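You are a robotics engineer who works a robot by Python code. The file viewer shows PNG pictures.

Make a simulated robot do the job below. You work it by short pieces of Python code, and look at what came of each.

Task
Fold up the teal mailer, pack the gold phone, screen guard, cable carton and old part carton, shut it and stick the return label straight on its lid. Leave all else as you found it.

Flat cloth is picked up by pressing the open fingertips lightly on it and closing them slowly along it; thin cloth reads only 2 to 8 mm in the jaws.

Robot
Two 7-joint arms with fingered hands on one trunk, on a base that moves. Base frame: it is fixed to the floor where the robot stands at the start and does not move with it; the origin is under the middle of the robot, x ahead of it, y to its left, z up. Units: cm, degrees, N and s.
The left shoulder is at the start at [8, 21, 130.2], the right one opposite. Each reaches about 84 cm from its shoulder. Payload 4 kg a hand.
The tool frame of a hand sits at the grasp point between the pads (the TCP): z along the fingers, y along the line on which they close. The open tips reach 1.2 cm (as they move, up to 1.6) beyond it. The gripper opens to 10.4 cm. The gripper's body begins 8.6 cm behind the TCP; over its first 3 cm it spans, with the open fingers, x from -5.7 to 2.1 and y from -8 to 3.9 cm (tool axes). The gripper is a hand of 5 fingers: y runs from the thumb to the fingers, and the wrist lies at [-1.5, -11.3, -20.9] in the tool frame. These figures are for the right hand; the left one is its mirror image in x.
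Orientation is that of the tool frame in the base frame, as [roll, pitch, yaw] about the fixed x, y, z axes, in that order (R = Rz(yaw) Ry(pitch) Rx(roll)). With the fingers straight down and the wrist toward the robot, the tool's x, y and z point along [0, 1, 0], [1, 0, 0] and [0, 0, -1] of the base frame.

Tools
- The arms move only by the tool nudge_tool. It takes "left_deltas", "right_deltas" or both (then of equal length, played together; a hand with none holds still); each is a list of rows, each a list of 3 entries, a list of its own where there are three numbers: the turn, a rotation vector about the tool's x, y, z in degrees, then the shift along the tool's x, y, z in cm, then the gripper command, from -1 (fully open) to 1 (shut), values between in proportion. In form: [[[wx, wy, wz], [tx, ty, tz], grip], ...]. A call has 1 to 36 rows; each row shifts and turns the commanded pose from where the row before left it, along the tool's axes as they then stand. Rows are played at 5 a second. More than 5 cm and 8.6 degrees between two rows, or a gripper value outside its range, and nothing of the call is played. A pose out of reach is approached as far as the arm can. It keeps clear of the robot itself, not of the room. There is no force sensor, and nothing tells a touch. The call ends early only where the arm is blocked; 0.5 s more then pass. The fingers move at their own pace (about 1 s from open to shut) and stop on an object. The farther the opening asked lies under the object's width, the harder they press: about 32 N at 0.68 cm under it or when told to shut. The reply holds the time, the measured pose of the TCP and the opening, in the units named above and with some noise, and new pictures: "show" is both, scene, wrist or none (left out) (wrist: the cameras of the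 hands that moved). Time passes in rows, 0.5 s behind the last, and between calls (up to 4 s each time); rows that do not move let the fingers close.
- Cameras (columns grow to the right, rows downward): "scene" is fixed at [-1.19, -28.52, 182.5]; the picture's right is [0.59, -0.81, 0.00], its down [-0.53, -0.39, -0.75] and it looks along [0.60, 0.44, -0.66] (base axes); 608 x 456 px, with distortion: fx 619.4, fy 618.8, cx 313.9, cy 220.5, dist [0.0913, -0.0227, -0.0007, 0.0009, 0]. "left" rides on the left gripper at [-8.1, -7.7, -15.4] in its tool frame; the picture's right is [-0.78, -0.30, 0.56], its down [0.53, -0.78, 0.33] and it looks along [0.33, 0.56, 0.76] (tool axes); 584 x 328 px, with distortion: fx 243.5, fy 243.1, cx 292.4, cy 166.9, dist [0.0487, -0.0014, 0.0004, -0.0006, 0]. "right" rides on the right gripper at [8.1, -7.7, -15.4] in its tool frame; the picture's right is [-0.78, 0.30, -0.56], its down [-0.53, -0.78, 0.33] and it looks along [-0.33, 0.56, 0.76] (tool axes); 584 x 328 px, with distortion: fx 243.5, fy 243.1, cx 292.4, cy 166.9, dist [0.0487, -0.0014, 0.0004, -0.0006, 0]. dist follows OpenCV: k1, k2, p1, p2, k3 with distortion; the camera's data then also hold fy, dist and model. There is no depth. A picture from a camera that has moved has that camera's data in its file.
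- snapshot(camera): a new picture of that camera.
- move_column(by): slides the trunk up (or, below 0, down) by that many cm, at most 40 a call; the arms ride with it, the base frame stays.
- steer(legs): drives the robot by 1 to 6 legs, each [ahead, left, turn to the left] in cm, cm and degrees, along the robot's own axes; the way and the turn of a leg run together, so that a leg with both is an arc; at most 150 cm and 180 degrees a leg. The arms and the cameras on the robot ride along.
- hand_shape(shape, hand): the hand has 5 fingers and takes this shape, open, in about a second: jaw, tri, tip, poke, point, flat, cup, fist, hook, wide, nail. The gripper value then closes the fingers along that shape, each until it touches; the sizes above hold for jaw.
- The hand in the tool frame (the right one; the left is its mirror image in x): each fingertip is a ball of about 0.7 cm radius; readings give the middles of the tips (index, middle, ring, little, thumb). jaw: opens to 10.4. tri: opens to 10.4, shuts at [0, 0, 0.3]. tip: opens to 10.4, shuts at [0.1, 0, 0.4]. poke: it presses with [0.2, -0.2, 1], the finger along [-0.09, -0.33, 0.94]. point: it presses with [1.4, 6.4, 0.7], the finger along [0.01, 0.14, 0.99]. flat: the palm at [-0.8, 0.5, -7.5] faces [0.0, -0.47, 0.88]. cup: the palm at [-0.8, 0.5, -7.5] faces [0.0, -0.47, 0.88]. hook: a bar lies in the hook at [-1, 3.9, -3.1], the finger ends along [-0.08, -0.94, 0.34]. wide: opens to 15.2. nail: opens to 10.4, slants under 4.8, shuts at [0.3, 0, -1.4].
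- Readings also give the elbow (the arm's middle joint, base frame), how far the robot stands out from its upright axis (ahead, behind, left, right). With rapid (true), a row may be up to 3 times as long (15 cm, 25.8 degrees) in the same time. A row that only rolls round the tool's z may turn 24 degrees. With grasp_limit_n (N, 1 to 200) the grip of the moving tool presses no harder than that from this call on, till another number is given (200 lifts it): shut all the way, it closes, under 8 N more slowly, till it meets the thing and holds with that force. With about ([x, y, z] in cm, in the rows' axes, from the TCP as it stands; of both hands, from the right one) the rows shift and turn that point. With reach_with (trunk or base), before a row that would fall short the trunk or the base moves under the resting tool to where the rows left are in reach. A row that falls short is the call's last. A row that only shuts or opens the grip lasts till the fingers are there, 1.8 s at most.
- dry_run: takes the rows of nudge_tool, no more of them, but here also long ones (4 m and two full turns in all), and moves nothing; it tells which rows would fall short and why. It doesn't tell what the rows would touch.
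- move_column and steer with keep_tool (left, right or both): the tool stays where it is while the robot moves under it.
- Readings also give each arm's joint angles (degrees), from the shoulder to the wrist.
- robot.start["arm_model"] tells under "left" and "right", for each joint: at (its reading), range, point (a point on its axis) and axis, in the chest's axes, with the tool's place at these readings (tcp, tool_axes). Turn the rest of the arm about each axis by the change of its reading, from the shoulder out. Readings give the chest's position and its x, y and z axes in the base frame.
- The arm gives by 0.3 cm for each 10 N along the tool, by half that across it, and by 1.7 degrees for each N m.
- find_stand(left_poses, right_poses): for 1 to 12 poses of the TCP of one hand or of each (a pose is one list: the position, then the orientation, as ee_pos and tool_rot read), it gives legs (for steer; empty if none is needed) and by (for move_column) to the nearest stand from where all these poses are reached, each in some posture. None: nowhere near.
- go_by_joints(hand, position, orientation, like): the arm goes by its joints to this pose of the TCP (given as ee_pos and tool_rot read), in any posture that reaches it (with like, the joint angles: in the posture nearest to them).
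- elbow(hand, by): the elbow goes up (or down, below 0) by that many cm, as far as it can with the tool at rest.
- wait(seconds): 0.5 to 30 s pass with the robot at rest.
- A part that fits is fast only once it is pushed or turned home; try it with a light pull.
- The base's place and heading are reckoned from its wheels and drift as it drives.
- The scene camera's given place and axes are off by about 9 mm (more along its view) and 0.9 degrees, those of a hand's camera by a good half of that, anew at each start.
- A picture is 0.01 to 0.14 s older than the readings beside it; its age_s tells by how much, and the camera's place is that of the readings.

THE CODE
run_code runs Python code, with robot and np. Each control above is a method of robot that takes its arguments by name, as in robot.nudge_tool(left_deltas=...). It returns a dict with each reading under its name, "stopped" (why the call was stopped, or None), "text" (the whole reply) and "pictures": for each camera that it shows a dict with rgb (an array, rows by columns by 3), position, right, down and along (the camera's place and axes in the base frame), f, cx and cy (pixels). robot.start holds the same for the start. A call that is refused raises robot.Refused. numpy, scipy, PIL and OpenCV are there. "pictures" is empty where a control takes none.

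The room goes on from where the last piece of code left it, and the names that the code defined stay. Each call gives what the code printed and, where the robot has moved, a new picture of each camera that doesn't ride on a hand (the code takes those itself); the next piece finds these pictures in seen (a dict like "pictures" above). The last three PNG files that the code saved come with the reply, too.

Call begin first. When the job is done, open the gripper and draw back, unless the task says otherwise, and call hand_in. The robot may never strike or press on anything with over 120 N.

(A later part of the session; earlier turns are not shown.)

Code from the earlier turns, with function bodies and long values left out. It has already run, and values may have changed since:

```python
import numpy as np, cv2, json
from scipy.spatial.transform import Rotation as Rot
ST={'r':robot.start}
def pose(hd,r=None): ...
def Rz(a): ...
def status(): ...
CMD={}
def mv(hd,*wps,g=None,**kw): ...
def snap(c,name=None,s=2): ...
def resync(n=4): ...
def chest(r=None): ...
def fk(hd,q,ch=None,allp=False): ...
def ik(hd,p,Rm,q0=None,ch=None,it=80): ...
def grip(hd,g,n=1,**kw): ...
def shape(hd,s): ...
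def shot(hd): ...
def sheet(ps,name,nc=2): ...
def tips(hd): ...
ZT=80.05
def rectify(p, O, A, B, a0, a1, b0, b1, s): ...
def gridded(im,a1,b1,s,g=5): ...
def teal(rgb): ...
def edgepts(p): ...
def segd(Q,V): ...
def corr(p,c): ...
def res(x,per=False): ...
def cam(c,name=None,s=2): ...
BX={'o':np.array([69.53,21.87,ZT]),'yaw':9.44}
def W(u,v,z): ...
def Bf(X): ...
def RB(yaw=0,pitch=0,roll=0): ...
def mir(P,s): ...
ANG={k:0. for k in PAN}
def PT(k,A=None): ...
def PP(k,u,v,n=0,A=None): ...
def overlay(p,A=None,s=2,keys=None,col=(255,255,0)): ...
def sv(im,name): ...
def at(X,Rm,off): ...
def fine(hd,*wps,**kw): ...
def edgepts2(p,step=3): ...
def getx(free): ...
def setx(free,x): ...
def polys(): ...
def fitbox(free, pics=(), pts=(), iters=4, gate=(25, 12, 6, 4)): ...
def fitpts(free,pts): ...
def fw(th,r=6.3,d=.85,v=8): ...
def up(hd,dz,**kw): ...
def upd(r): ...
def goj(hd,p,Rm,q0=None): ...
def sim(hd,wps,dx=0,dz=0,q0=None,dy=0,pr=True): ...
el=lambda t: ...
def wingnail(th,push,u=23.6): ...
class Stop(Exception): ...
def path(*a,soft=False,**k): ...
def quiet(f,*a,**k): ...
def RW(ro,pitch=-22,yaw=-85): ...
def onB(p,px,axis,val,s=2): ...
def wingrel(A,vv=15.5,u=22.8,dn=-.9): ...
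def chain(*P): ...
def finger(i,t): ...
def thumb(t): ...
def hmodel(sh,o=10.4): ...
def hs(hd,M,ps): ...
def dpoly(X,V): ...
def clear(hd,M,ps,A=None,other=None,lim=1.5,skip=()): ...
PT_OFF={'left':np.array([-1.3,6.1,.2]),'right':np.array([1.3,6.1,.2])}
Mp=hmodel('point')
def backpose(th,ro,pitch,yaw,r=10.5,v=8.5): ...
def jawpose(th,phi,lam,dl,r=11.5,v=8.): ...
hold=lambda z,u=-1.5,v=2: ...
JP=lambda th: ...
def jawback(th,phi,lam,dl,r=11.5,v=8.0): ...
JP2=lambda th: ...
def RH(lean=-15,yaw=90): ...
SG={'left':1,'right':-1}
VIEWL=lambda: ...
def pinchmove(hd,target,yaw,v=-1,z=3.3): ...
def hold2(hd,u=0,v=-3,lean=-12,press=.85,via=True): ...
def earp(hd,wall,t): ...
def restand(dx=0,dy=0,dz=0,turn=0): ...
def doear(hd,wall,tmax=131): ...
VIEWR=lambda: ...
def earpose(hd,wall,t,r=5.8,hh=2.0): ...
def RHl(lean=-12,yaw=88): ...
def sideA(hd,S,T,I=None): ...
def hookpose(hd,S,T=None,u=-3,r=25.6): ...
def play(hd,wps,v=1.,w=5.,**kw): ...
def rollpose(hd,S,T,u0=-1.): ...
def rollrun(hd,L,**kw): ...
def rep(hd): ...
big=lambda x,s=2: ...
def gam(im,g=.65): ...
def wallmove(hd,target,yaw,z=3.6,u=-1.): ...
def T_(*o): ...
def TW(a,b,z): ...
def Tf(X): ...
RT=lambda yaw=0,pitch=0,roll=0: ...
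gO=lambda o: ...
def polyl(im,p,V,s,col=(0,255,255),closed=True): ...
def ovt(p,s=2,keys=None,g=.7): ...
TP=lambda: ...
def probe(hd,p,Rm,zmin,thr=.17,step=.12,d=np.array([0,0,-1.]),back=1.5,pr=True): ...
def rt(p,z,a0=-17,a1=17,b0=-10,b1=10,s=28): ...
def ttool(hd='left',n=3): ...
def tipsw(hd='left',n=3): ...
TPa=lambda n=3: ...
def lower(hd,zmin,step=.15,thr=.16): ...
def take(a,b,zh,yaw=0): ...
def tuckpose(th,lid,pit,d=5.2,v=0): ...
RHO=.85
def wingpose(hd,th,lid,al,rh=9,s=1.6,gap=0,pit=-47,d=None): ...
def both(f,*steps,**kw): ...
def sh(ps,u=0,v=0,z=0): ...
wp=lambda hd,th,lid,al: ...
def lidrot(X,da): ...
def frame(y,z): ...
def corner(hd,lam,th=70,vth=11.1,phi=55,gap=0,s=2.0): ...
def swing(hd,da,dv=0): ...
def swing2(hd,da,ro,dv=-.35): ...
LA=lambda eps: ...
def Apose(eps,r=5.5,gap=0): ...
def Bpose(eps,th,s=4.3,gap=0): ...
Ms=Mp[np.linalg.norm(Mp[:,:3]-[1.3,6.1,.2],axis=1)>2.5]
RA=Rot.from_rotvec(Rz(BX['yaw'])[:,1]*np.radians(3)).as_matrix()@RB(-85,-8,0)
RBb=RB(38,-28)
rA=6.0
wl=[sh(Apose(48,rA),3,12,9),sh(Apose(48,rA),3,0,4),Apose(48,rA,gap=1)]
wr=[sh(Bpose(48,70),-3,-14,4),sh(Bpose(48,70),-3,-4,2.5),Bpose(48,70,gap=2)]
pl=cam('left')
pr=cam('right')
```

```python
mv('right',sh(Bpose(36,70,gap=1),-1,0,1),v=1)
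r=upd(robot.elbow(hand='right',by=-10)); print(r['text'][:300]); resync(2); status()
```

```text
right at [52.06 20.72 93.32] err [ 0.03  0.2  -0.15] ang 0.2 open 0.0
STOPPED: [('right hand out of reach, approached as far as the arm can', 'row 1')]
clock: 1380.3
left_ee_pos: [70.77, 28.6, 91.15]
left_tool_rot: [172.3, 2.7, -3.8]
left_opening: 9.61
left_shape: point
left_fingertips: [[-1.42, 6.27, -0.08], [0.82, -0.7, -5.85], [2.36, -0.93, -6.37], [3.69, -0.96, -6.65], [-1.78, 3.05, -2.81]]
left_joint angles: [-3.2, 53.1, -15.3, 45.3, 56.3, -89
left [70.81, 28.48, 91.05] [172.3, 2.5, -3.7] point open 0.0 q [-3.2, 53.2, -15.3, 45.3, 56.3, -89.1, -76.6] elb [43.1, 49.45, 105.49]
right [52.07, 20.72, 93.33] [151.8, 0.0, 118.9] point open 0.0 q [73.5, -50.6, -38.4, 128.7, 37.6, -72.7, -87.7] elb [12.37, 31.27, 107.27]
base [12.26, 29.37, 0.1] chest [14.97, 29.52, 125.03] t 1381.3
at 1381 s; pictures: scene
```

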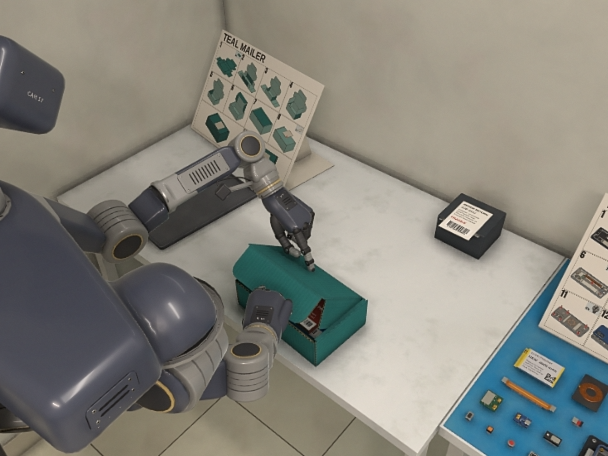

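```python
print(r['text'][300:])
wr=[Bpose(36,70),Bpose(36,90),Bpose(36,105),Bpose(27,105),Bpose(20,102,3.6)]
print(mv('right',*wr,dry=True))
q=ST['r']['right_joint angles']; print(np.round(fk('right',q,None,True)[2],1))
s=cam('scene'); sv(gam(big(s,2),.7),'a.png')
```

```text
.1, -76.6]
left_elbow: [43.1, 49.45, 105.49]
right_ee_pos: [52.06, 20.72, 93.34]
right_tool_rot: [151.8, 0.0, 118.9]
right_opening: 0.0
right_shape: point
right_fingertips: [[1.33, 5.96, 0.32], [-1.05, -0.73, -5.66], [-2.49, -0.9, -6.23], [-3.73, -1.05, -6.73], [1.73, 2.94, -2.73]]
right_joint angles: [73.5, -50.6, -38.4, 128.7, 37.6, -72.7, -87.7]
right_elbow: [12.33, 31.18, 107.5]
right hand out of reach, approached as far as the arm can: row 1
trunk travel left (down, up): [-62.3, 21.7]
robot x, y, heading: [12.26, 29.37, 0.1]
stands out: [66.1, 26.9, 27.9, 29.6]
chest position: [14.97, 29.52, 125.03]
chest axes: [[0.9998, 0.0024, -0.0203], [-0.0024, 1.0, -0.0003], [0.0203, 0.0004, 0.9998]]
every row is in reach
right fingertips at the last pose, as now bent (base frame): [[58.4, 23.8, 88.8], [51.9, 17.6, 91.1], [52.3, 16.1, 91.3], [52.6, 14.9, 91.7], [54.7, 22.3, 90.1]]
[[ 21.7   9.7 132. ]
 [ 21.6   9.6 125. ]
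 [ 19.6  16.2 119.3]
 [ 13.3  32.3 107.1]
 [ 19.6  24.8 108.1]
 [ 34.2  10.6 106.6]
 [ 39.7  13.7 103.7]]
at 1381 s; pictures: scene, a.png
```

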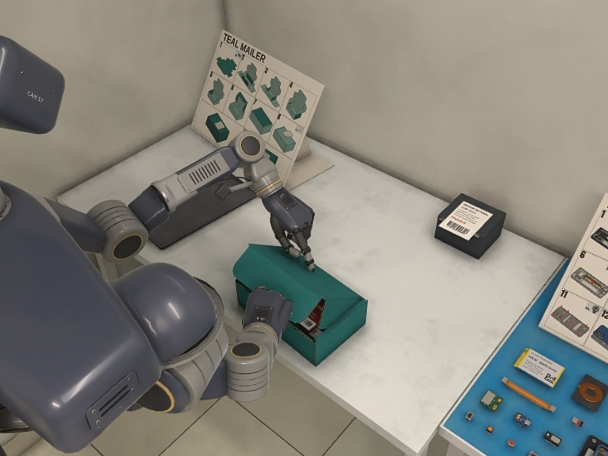

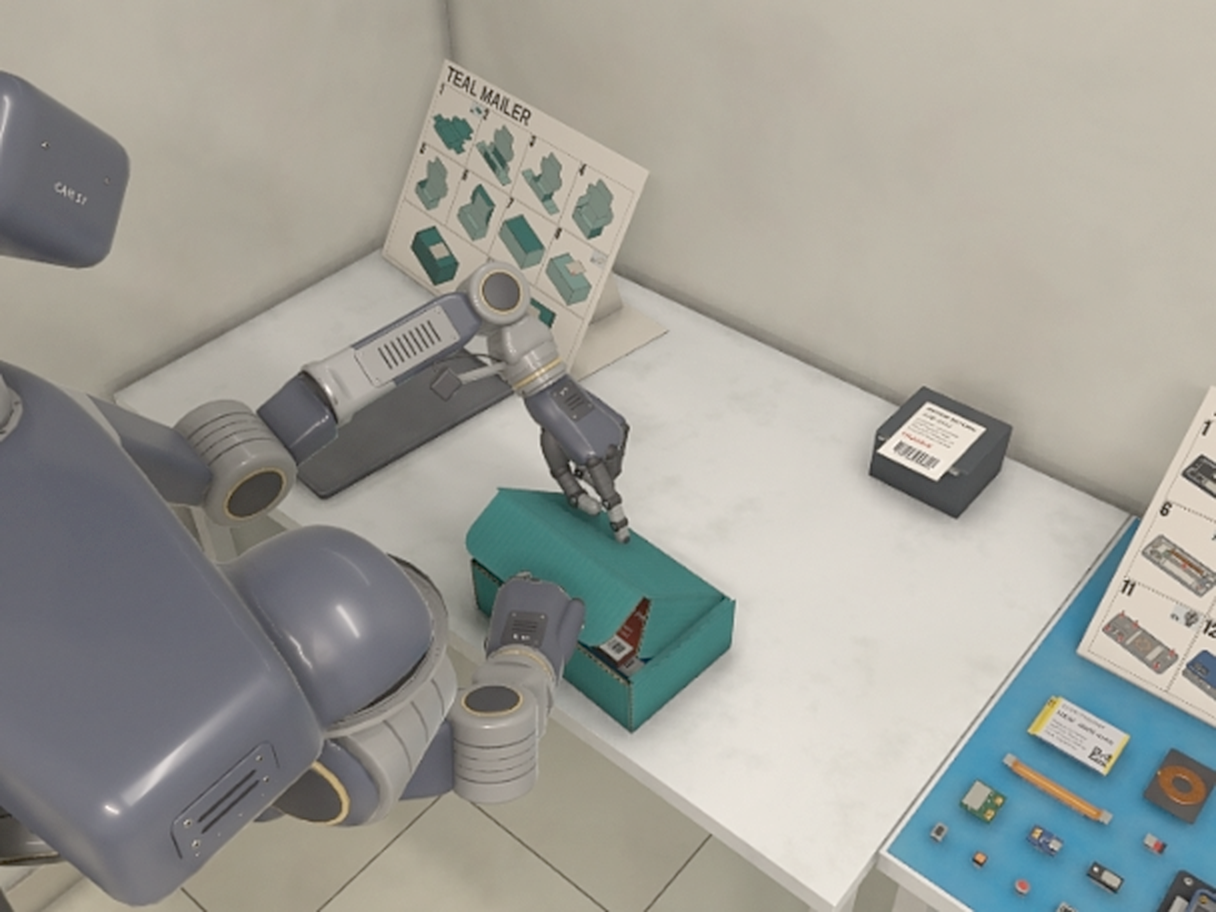

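```python
mv('right',Bpose(36,68,gap=.5),Bpose(36,70),Bpose(36,80),Bpose(36,90),Bpose(36,101),v=.35); upd(robot.wait(seconds=.5))
ANG['tuck']=102
pl=cam('left'); pr=cam('right')
sv(gam(overlay(pl),.7),'a.png');sv(gam(big(pl),.6),'b.png');sv(gam(overlay(pr),.7),'c.png'); status()
```

```text
right at [54.9  20.06 89.87] err [-0.1   0.01  0.06] ang 0.7 open 0.0
left [70.77, 28.49, 91.01] [172.2, 2.4, -3.9] point open 9.56 q [-3.2, 53.2, -15.4, 45.5, 56.3, -89.2, -76.5] elb [43.18, 49.8, 105.14]
right [54.89, 20.05, 89.86] [151.8, 0.3, 119.5] point open 0.0 q [78.9, -44.6, -42.3, 119.5, 38.5, -71.0, -88.9] elb [15.08, 29.85, 104.62]
base [12.26, 29.37, 0.1] chest [14.9, 29.49, 124.86] t 1385.6
at 1386 s; pictures: scene, a.png, b.png, c.png
```

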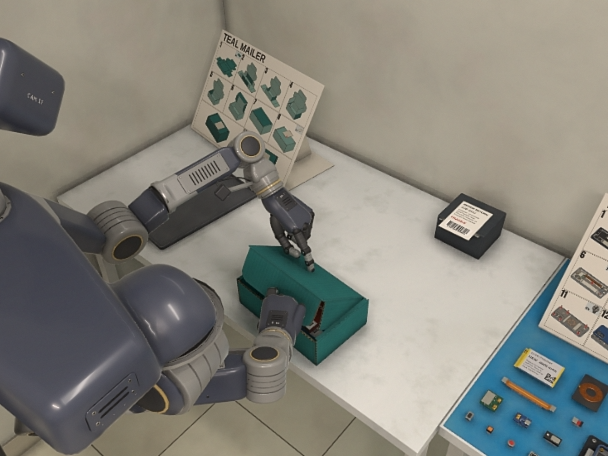

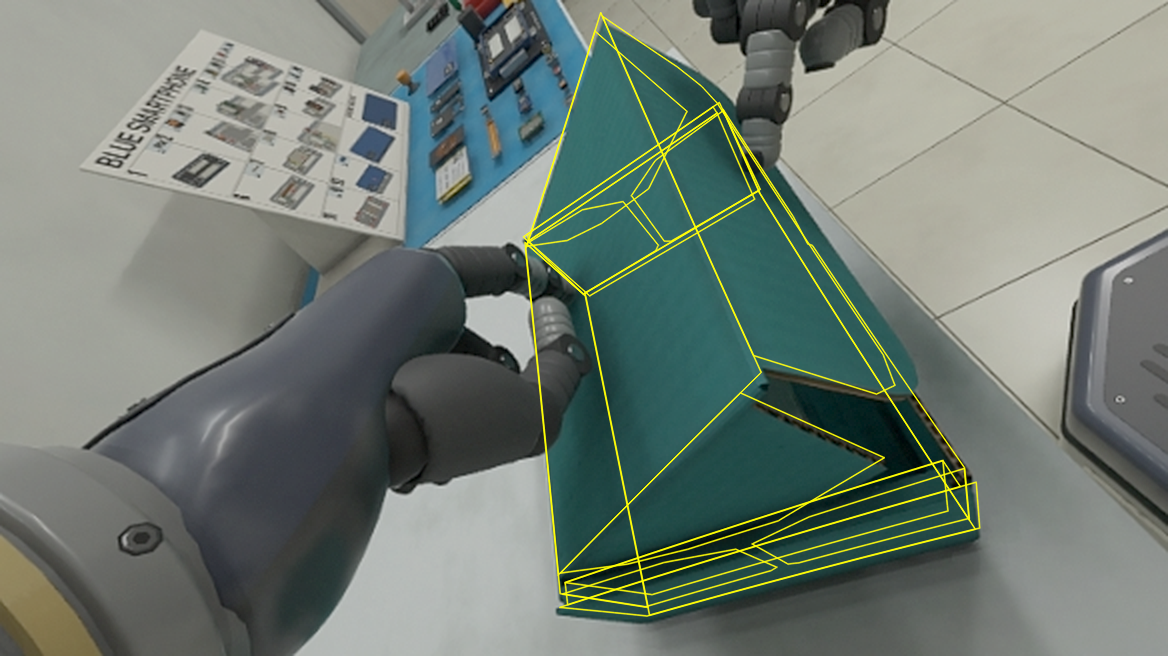

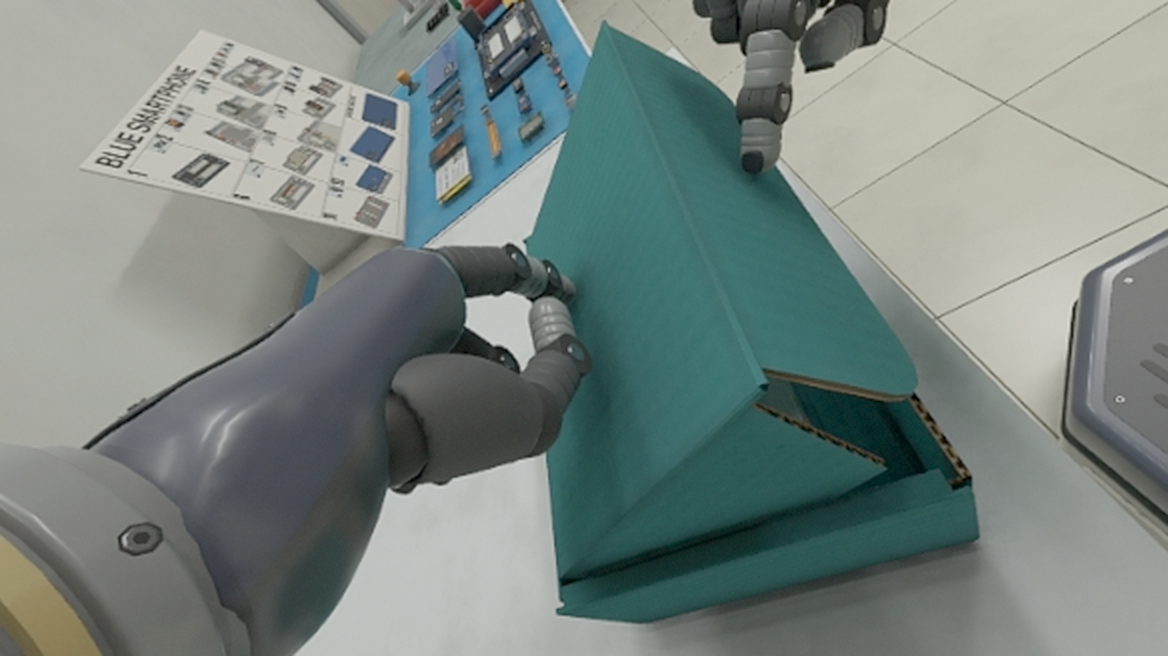

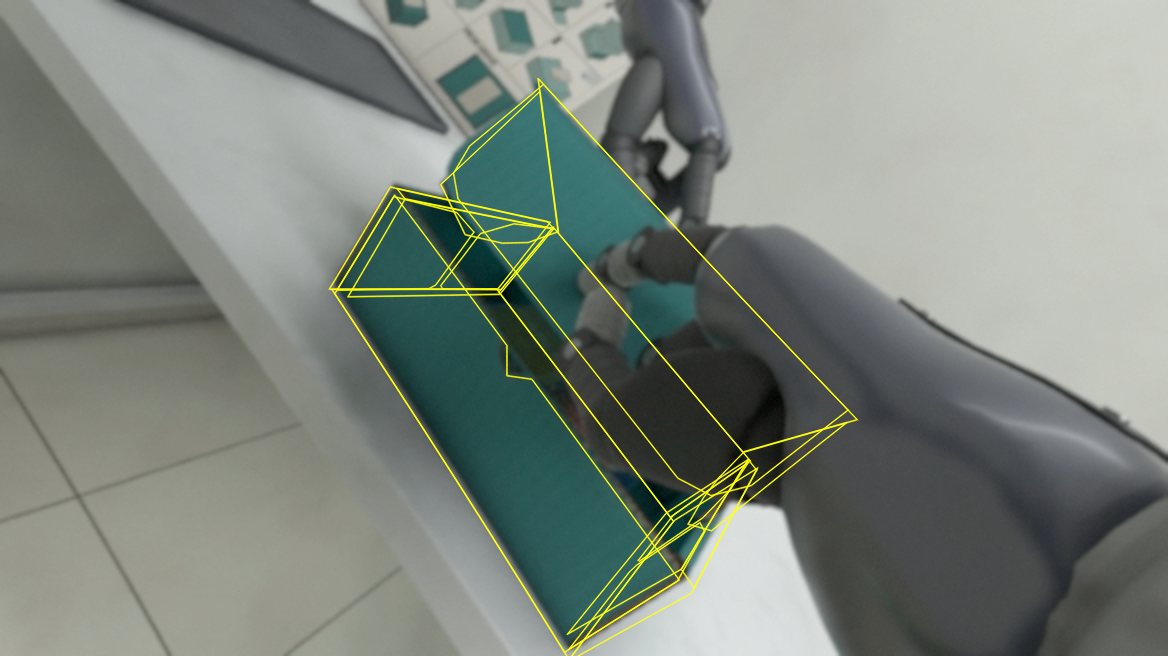

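```python
ANG['tuck']=97; ANG['lid']+=1.5; BX['o']=W(.3,0.1,0)
fitbox(['x','y','yaw','lid','tuck'],[pl,pr])
eps=180-ANG['B']-ANG['lid']; print('eps',eps, np.round(Bf(tipsw('right',2)[0]),2), np.round(Bf(Bpose(eps,ANG['tuck'])[0]+RBb@PT_OFF['right']),2))
sv(gam(overlay(pl),.7),'a.png');sv(gam(overlay(pr),.7),'c.png')
```

```text
{'x': 66.23, 'y': 23.18, 'yaw': -8.81, 'lid': 55.2, 'tuck': 96.04} n [103, 74] med 0.31 pts []
eps 35.5336694153678 [-7.23 -0.41 12.76] [-7.33  0.   12.74]
at 1387 s; pictures: scene, a.png, c.png
```

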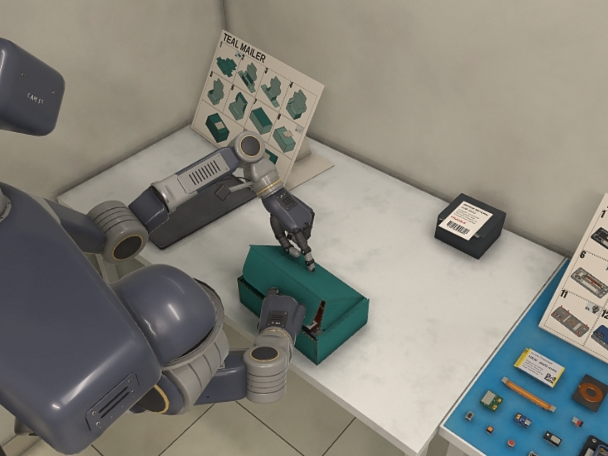

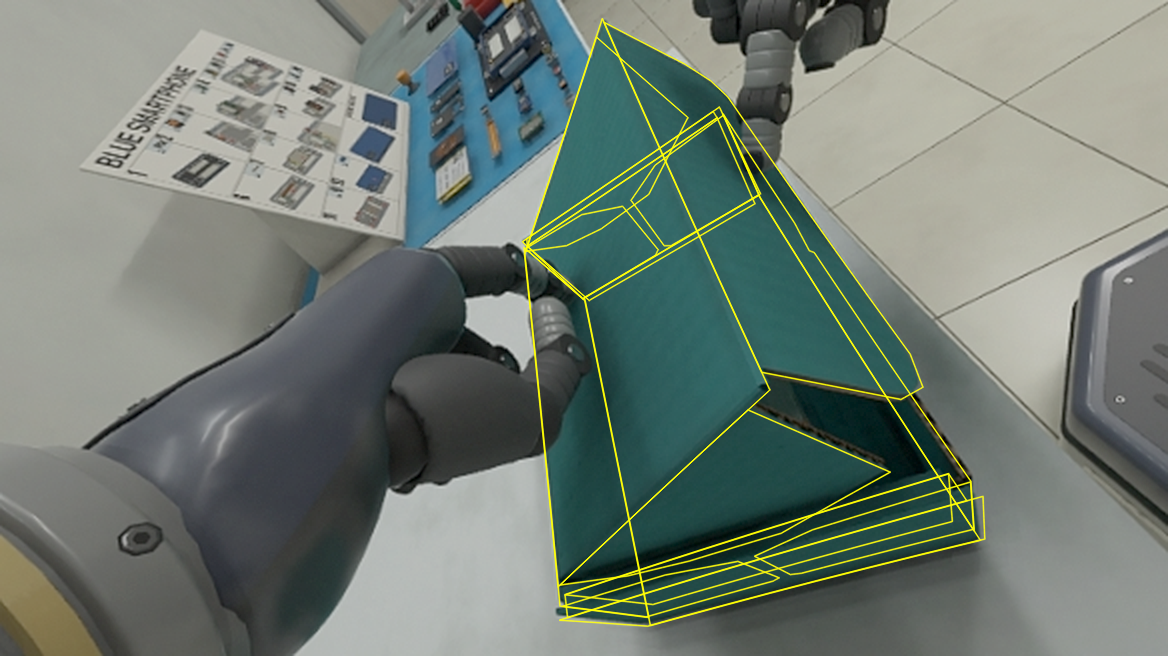

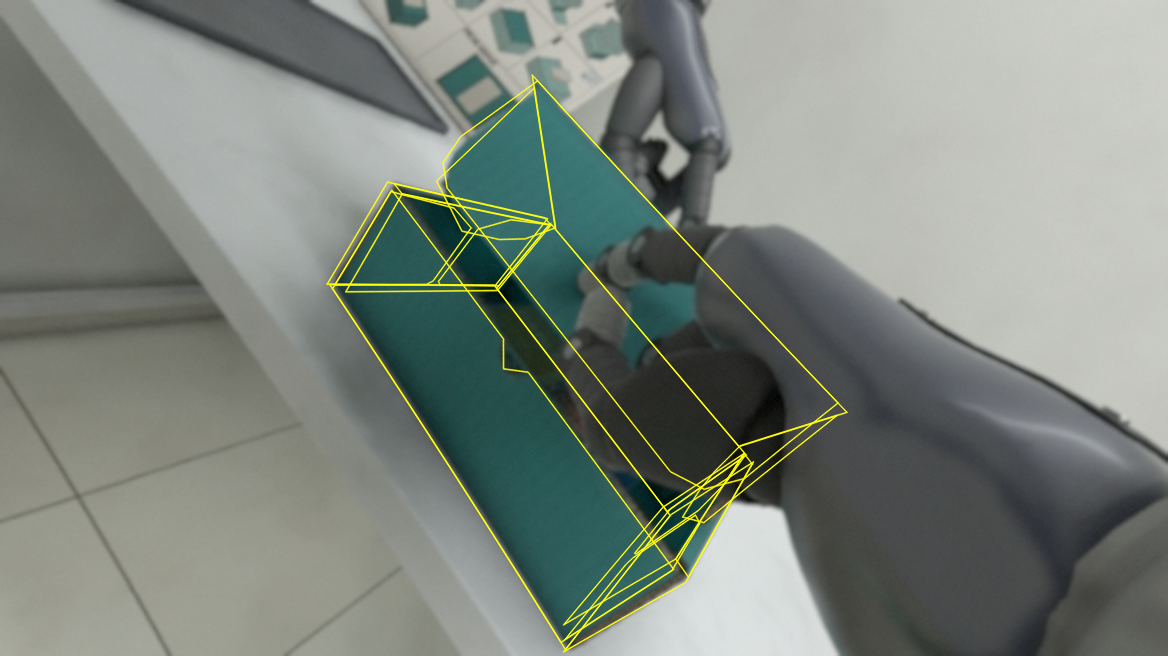

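```python
resync(2)
dA=CMD['left'][0]-Apose(eps,rA)[0]; dB=CMD['right'][0]-Bpose(eps,97)[0]; print(np.round(dA,2),np.round(dB,2))
Ap=lambda e:(Apose(e,rA)[0]+dA,RA); Bp=lambda e,t,s=4.3:(Bpose(e,t,s)[0]+dB,RBb)
path(L=[Ap(34),Ap(31.5)],R=[Bp(34,103),Bp(31.5,109)],v=.25); upd(robot.wait(seconds=.5))
ANG.update(tuck=107,lid=LA(31.5))
pl=cam('left'); pr=cam('right')
fitbox(['x','y','yaw','lid','tuck'],[pl,pr]); print('eps',180-ANG['B']-ANG['lid'],'tip',np.round(Bf(PP('tuck',36.1,0)),2))
sv(gam(overlay(pl),.7),'a.png');sv(gam(big(pl,4),.6)[500:1300,1300:2200],'b.png');sv(gam(big(pr),.6),'c.png')
```

```text
[-0.15 -0.3   0.04] [ 0.01 -0.44 -0.04]
left at [70.35 28.46 90.74] err [-0.17 -0.07  0.07] ang 0.5 open 0.02
right at [55.3  19.89 88.41] err [-0.06 -0.06  0.07] ang 0.4 open 0.0
{'x': 66.52, 'y': 22.91, 'yaw': -8.52, 'lid': 59.13, 'tuck': 104.29} n [90, 67] med 0.61 pts []
eps 31.59508020766954 tip [-7.03  0.    8.83]
at 1390 s; pictures: scene, a.png, b.png, c.png
```

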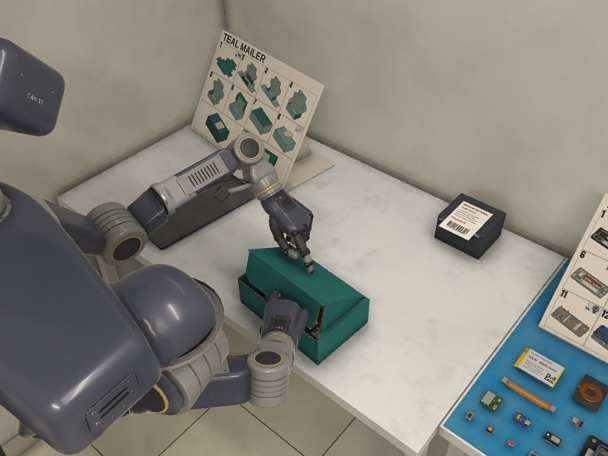

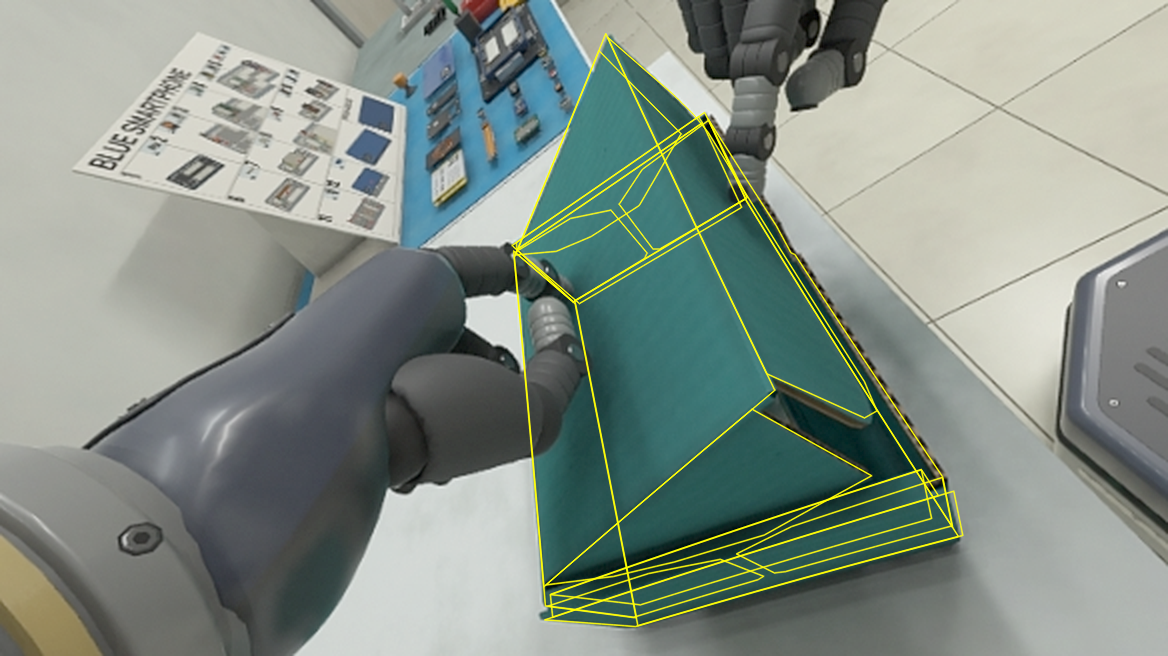

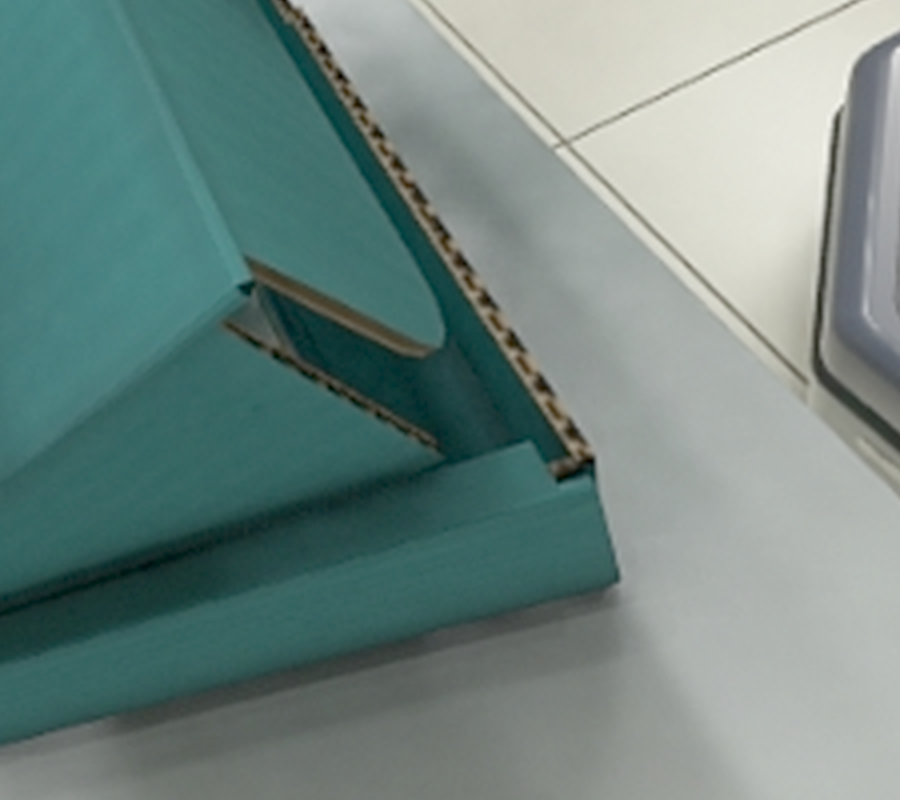

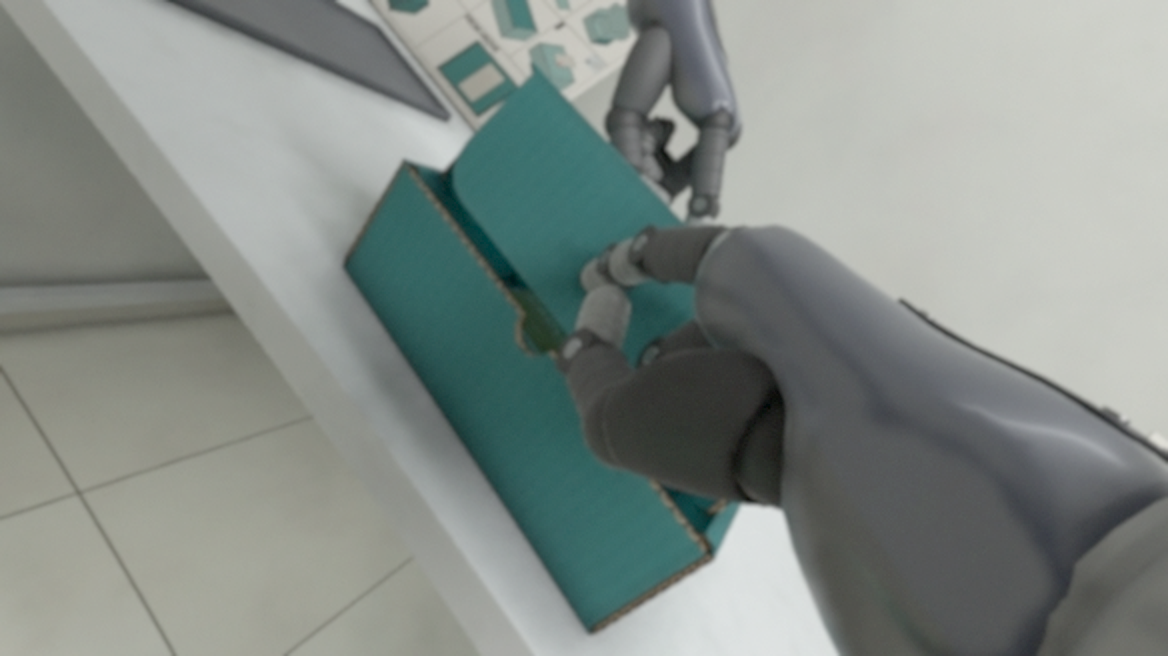

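```python
T0={hd:CMD[hd][0]+CMD[hd][1]@PT_OFF[hd] for hd in SG}; R0={hd:CMD[hd][1] for hd in SG}; LID0=ANG['lid']
sw=lambda hd,da:at(lidrot(T0[hd],da),R0[hd],PT_OFF[hd])
print([np.round(Bf(lidrot(T0['right'],a)),1) for a in (0,5,10,12)])
both(sw,(3,),(6,),(10,),v=.25); upd(robot.wait(seconds=.5))
ANG.update(lid=LID0+10)
pl=cam('left'); pr=cam('right')
sv(gam(overlay(pl),.7),'a.png');sv(gam(big(pl,4),.6)[500:1300,1300:2200],'b.png');sv(gam(big(pr),.6),'c.png')
```

```text
[array([-7. , -0.2, 11.2]), array([-7.3, -0.2,  9.9]), array([-7.5, -0.2,  8.6]), array([-7.5, -0.2,  8.1])]
left at [69.79 28.61 89.7 ] err [-0.13 -0.01 -0.03] ang 0.1 open 0.01
right at [54.98 19.96 85.74] err [ 0.02 -0.05 -0.03] ang 0.2 open 0.0
at 1394 s; pictures: scene, a.png, b.png, c.png
```

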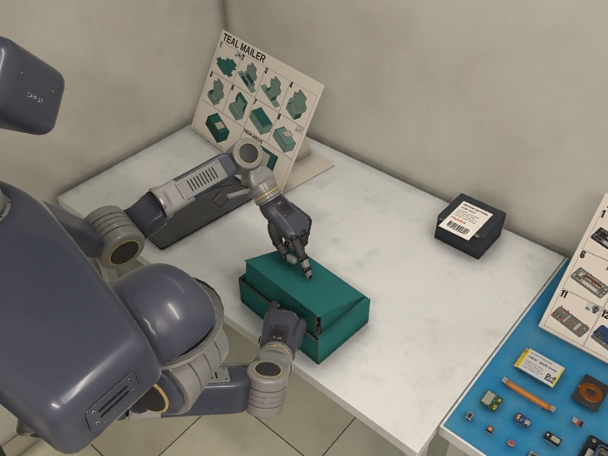

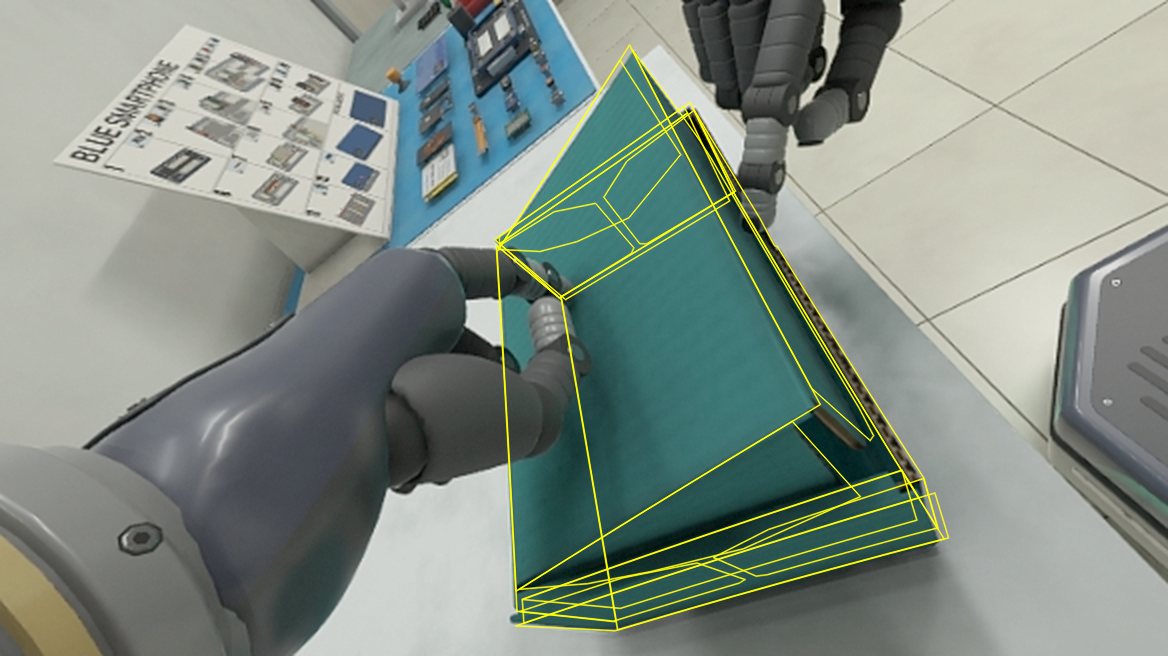

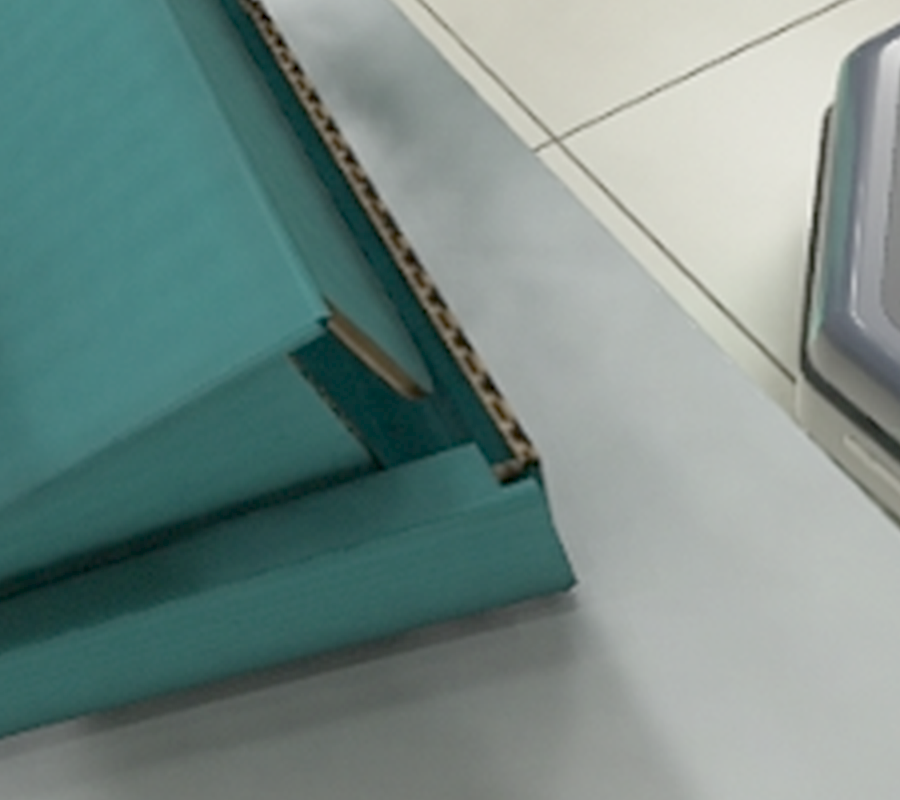

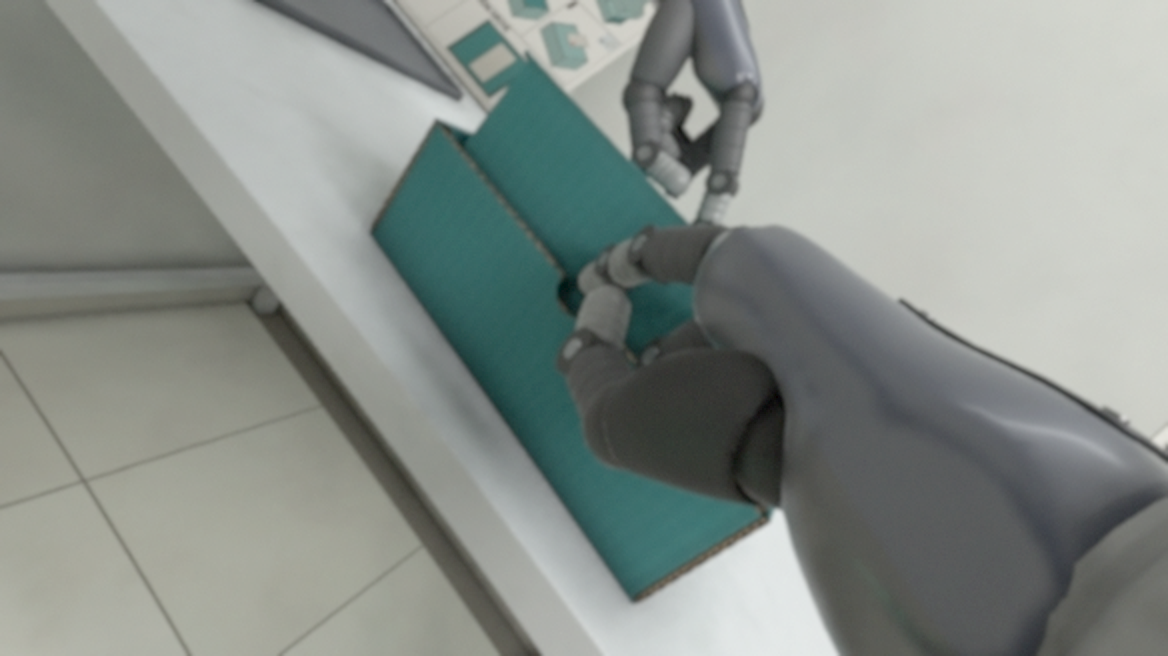

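```python
mv('right',sh(CMD['right'],-1.5,0,.4),v=.3)
mv('left',sw('left',14),sw('left',18),v=.25)
ANG.update(lid=LID0+18,tuck=97)
def Cpose(eps,r=13.2,gap=0,v=0): return at(PP('lid',14.75+r,v,-(RHO+gap),{**ANG,'lid':LA(eps)}),RBb,PT_OFF['right'])
print(clear('right',Ms,Cpose(0),{'lid':LA(0),'tuck':90},other=(Mp,CMD['left']),lim=3),clear('right',Ms,Cpose(14),{'lid':LA(14),'tuck':97},other=(Mp,CMD['left']),lim=3))
mv('right',sh(CMD['right'],0,0,4.5),Cpose(14,gap=1.2),v=1); resync(2)
pl=cam('left'); pr=cam('right')
sv(gam(overlay(pl),.7),'a.png');sv(gam(big(pl,4),.6)[500:1300,1300:2200],'b.png');sv(gam(big(pr),.6),'c.png')
```

```text
right at [53.84 20.13 86.14] err [ 0.36 -0.11 -0.03] ang 0.4 open 0.02
left at [69.58 28.62 89.01] err [ 0.01 -0.05  0.1 ] ang 0.5 open 0.02
{'F': (1.1, (-1, 2, -3)), 'lid': (1.2, (-1, 2, -3)), 'tuck': (1.2, (-1, 2, -3)), 'FeR': (2.7, (-4, 0, -5)), 'TR': (2.6, (-4, 0, -5)), 'IR': (2.6, (-4, 0, -5)), 'WR': (2.8, (-4, 0, -5))} {'lid': (0.8, (-1, 2, -3)), 'tuck': (0.8, (-1, 2, -3)), 'WR': (2.5, (-4, 0, -5))}
right at [57.77 19.74 89.72] err [ 0.23 -0.06 -0.2 ] ang 0.5 open 0.02
at 1400 s; pictures: scene, a.png, b.png, c.png
```

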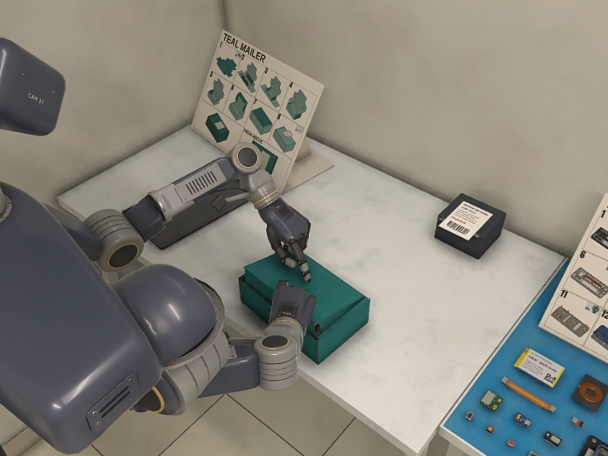

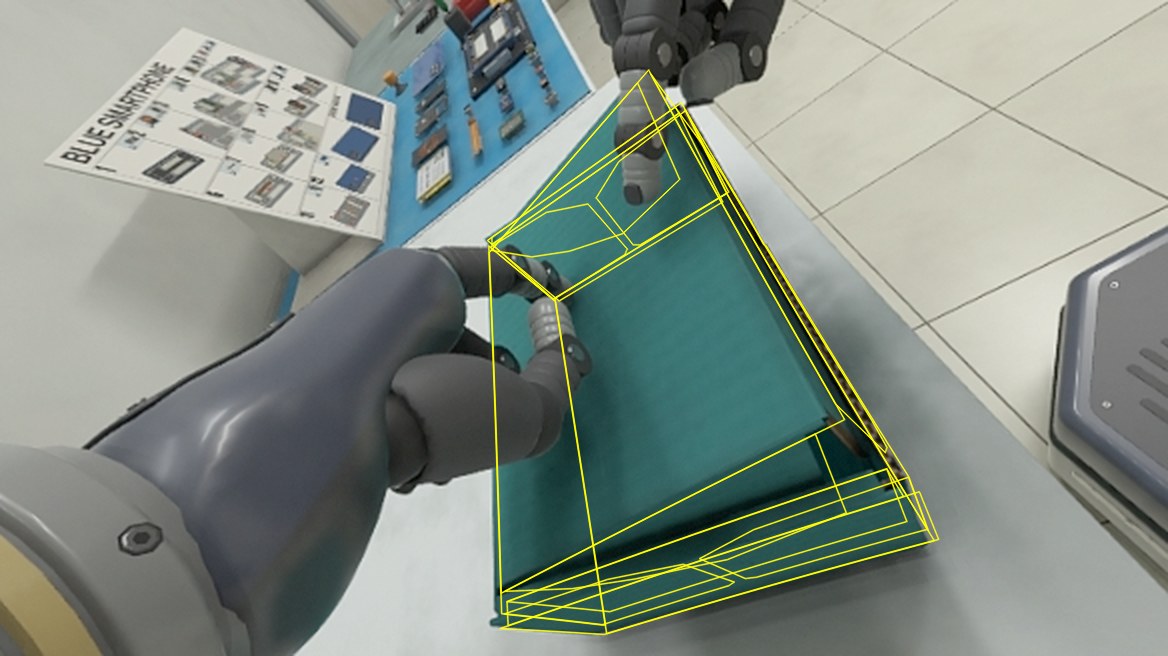

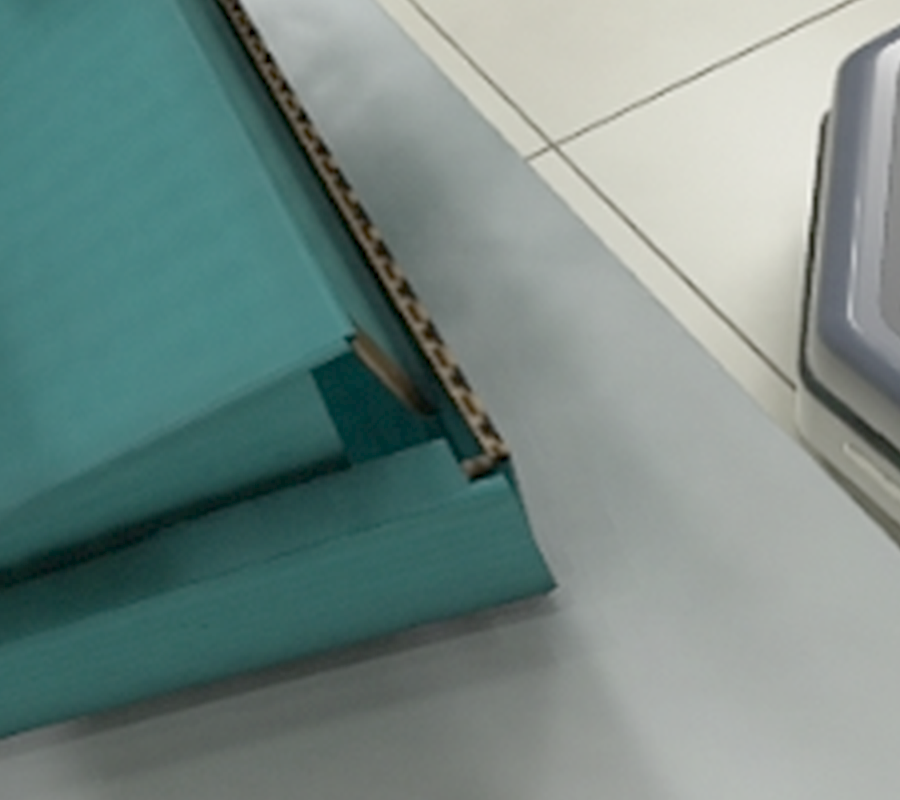

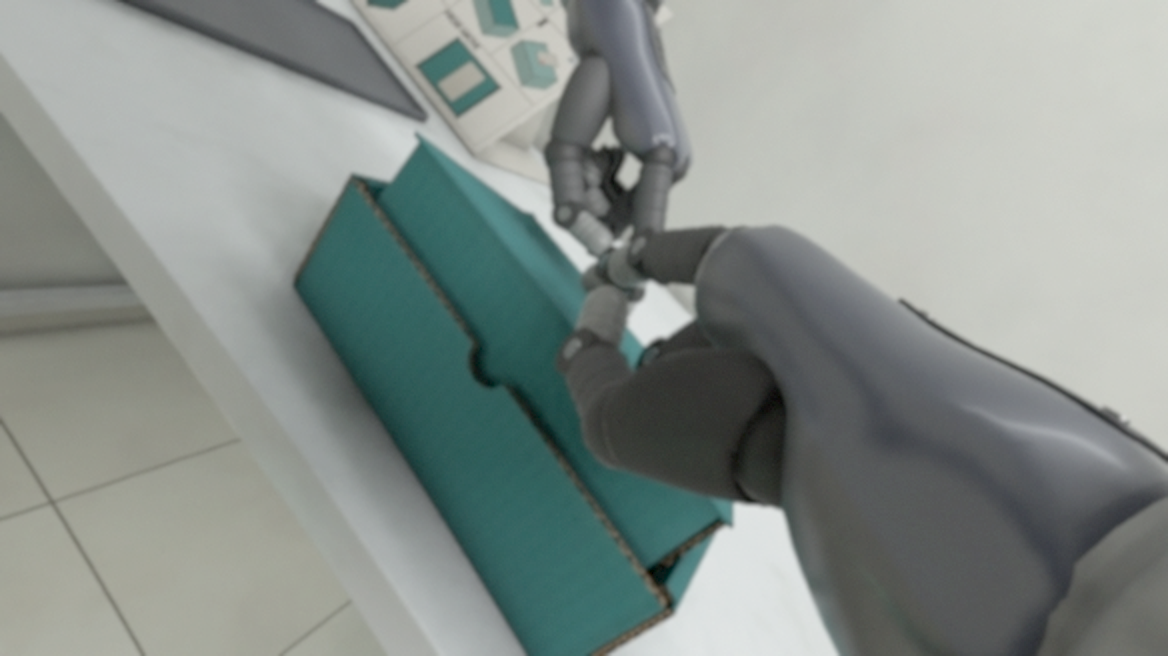

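```python
mv('right',Cpose(14),Cpose(10),v=.3)
up('left',1.5,v=.5)
mv('right',Cpose(6),Cpose(3),v=.3)
def press(hd,zmin,step=.15,thr=.25,off=None):
    if off is None: off=np.mean([(upd(robot.wait(seconds=.5)),pose(hd)[0])[1] for i in range(2)],0)-CMD[hd][0]
    log=[]
    while CMD[hd][0][2]>zmin:
        quiet(up,hd,-step); e=(pose(hd)[0]-off-CMD[hd][0])[2]; log.append((round(float(tips(hd)[0][2]-ZT),2),round(float(e),2)))
        if e>thr: break
    print(log)
press('right',Cpose(-4)[0][2])
pl=cam('left'); pr=cam('right'); ANG.update(lid=LA(0),tuck=90)
sv(gam(overlay(pl),.7),'a.png');sv(gam(big(pl),.6),'b.png');sv(gam(big(pr),.6),'c.png')
```

```text
right at [57.   19.84 87.94] err [-0.01 -0.04  0.08] ang 0.4 open 0.02
left at [69.37 28.72 90.31] err [ 0.02  0.23 -0.13] ang 0.6 open 0.01
right at [56.83 19.94 86.4 ] err [0.1  0.02 0.13] ang 0.3 open 9.6
[(9.02, -0.05), (9.07, 0.15), (8.8, -0.08), (8.7, 0.08), (8.48, 0.01), (8.49, 0.16), (8.15, -0.07), (8.08, 0.0), (8.02, 0.06), (7.95, 0.14), (7.87, 0.2)]
at 1412 s; pictures: scene, a.png, b.png, c.png
```

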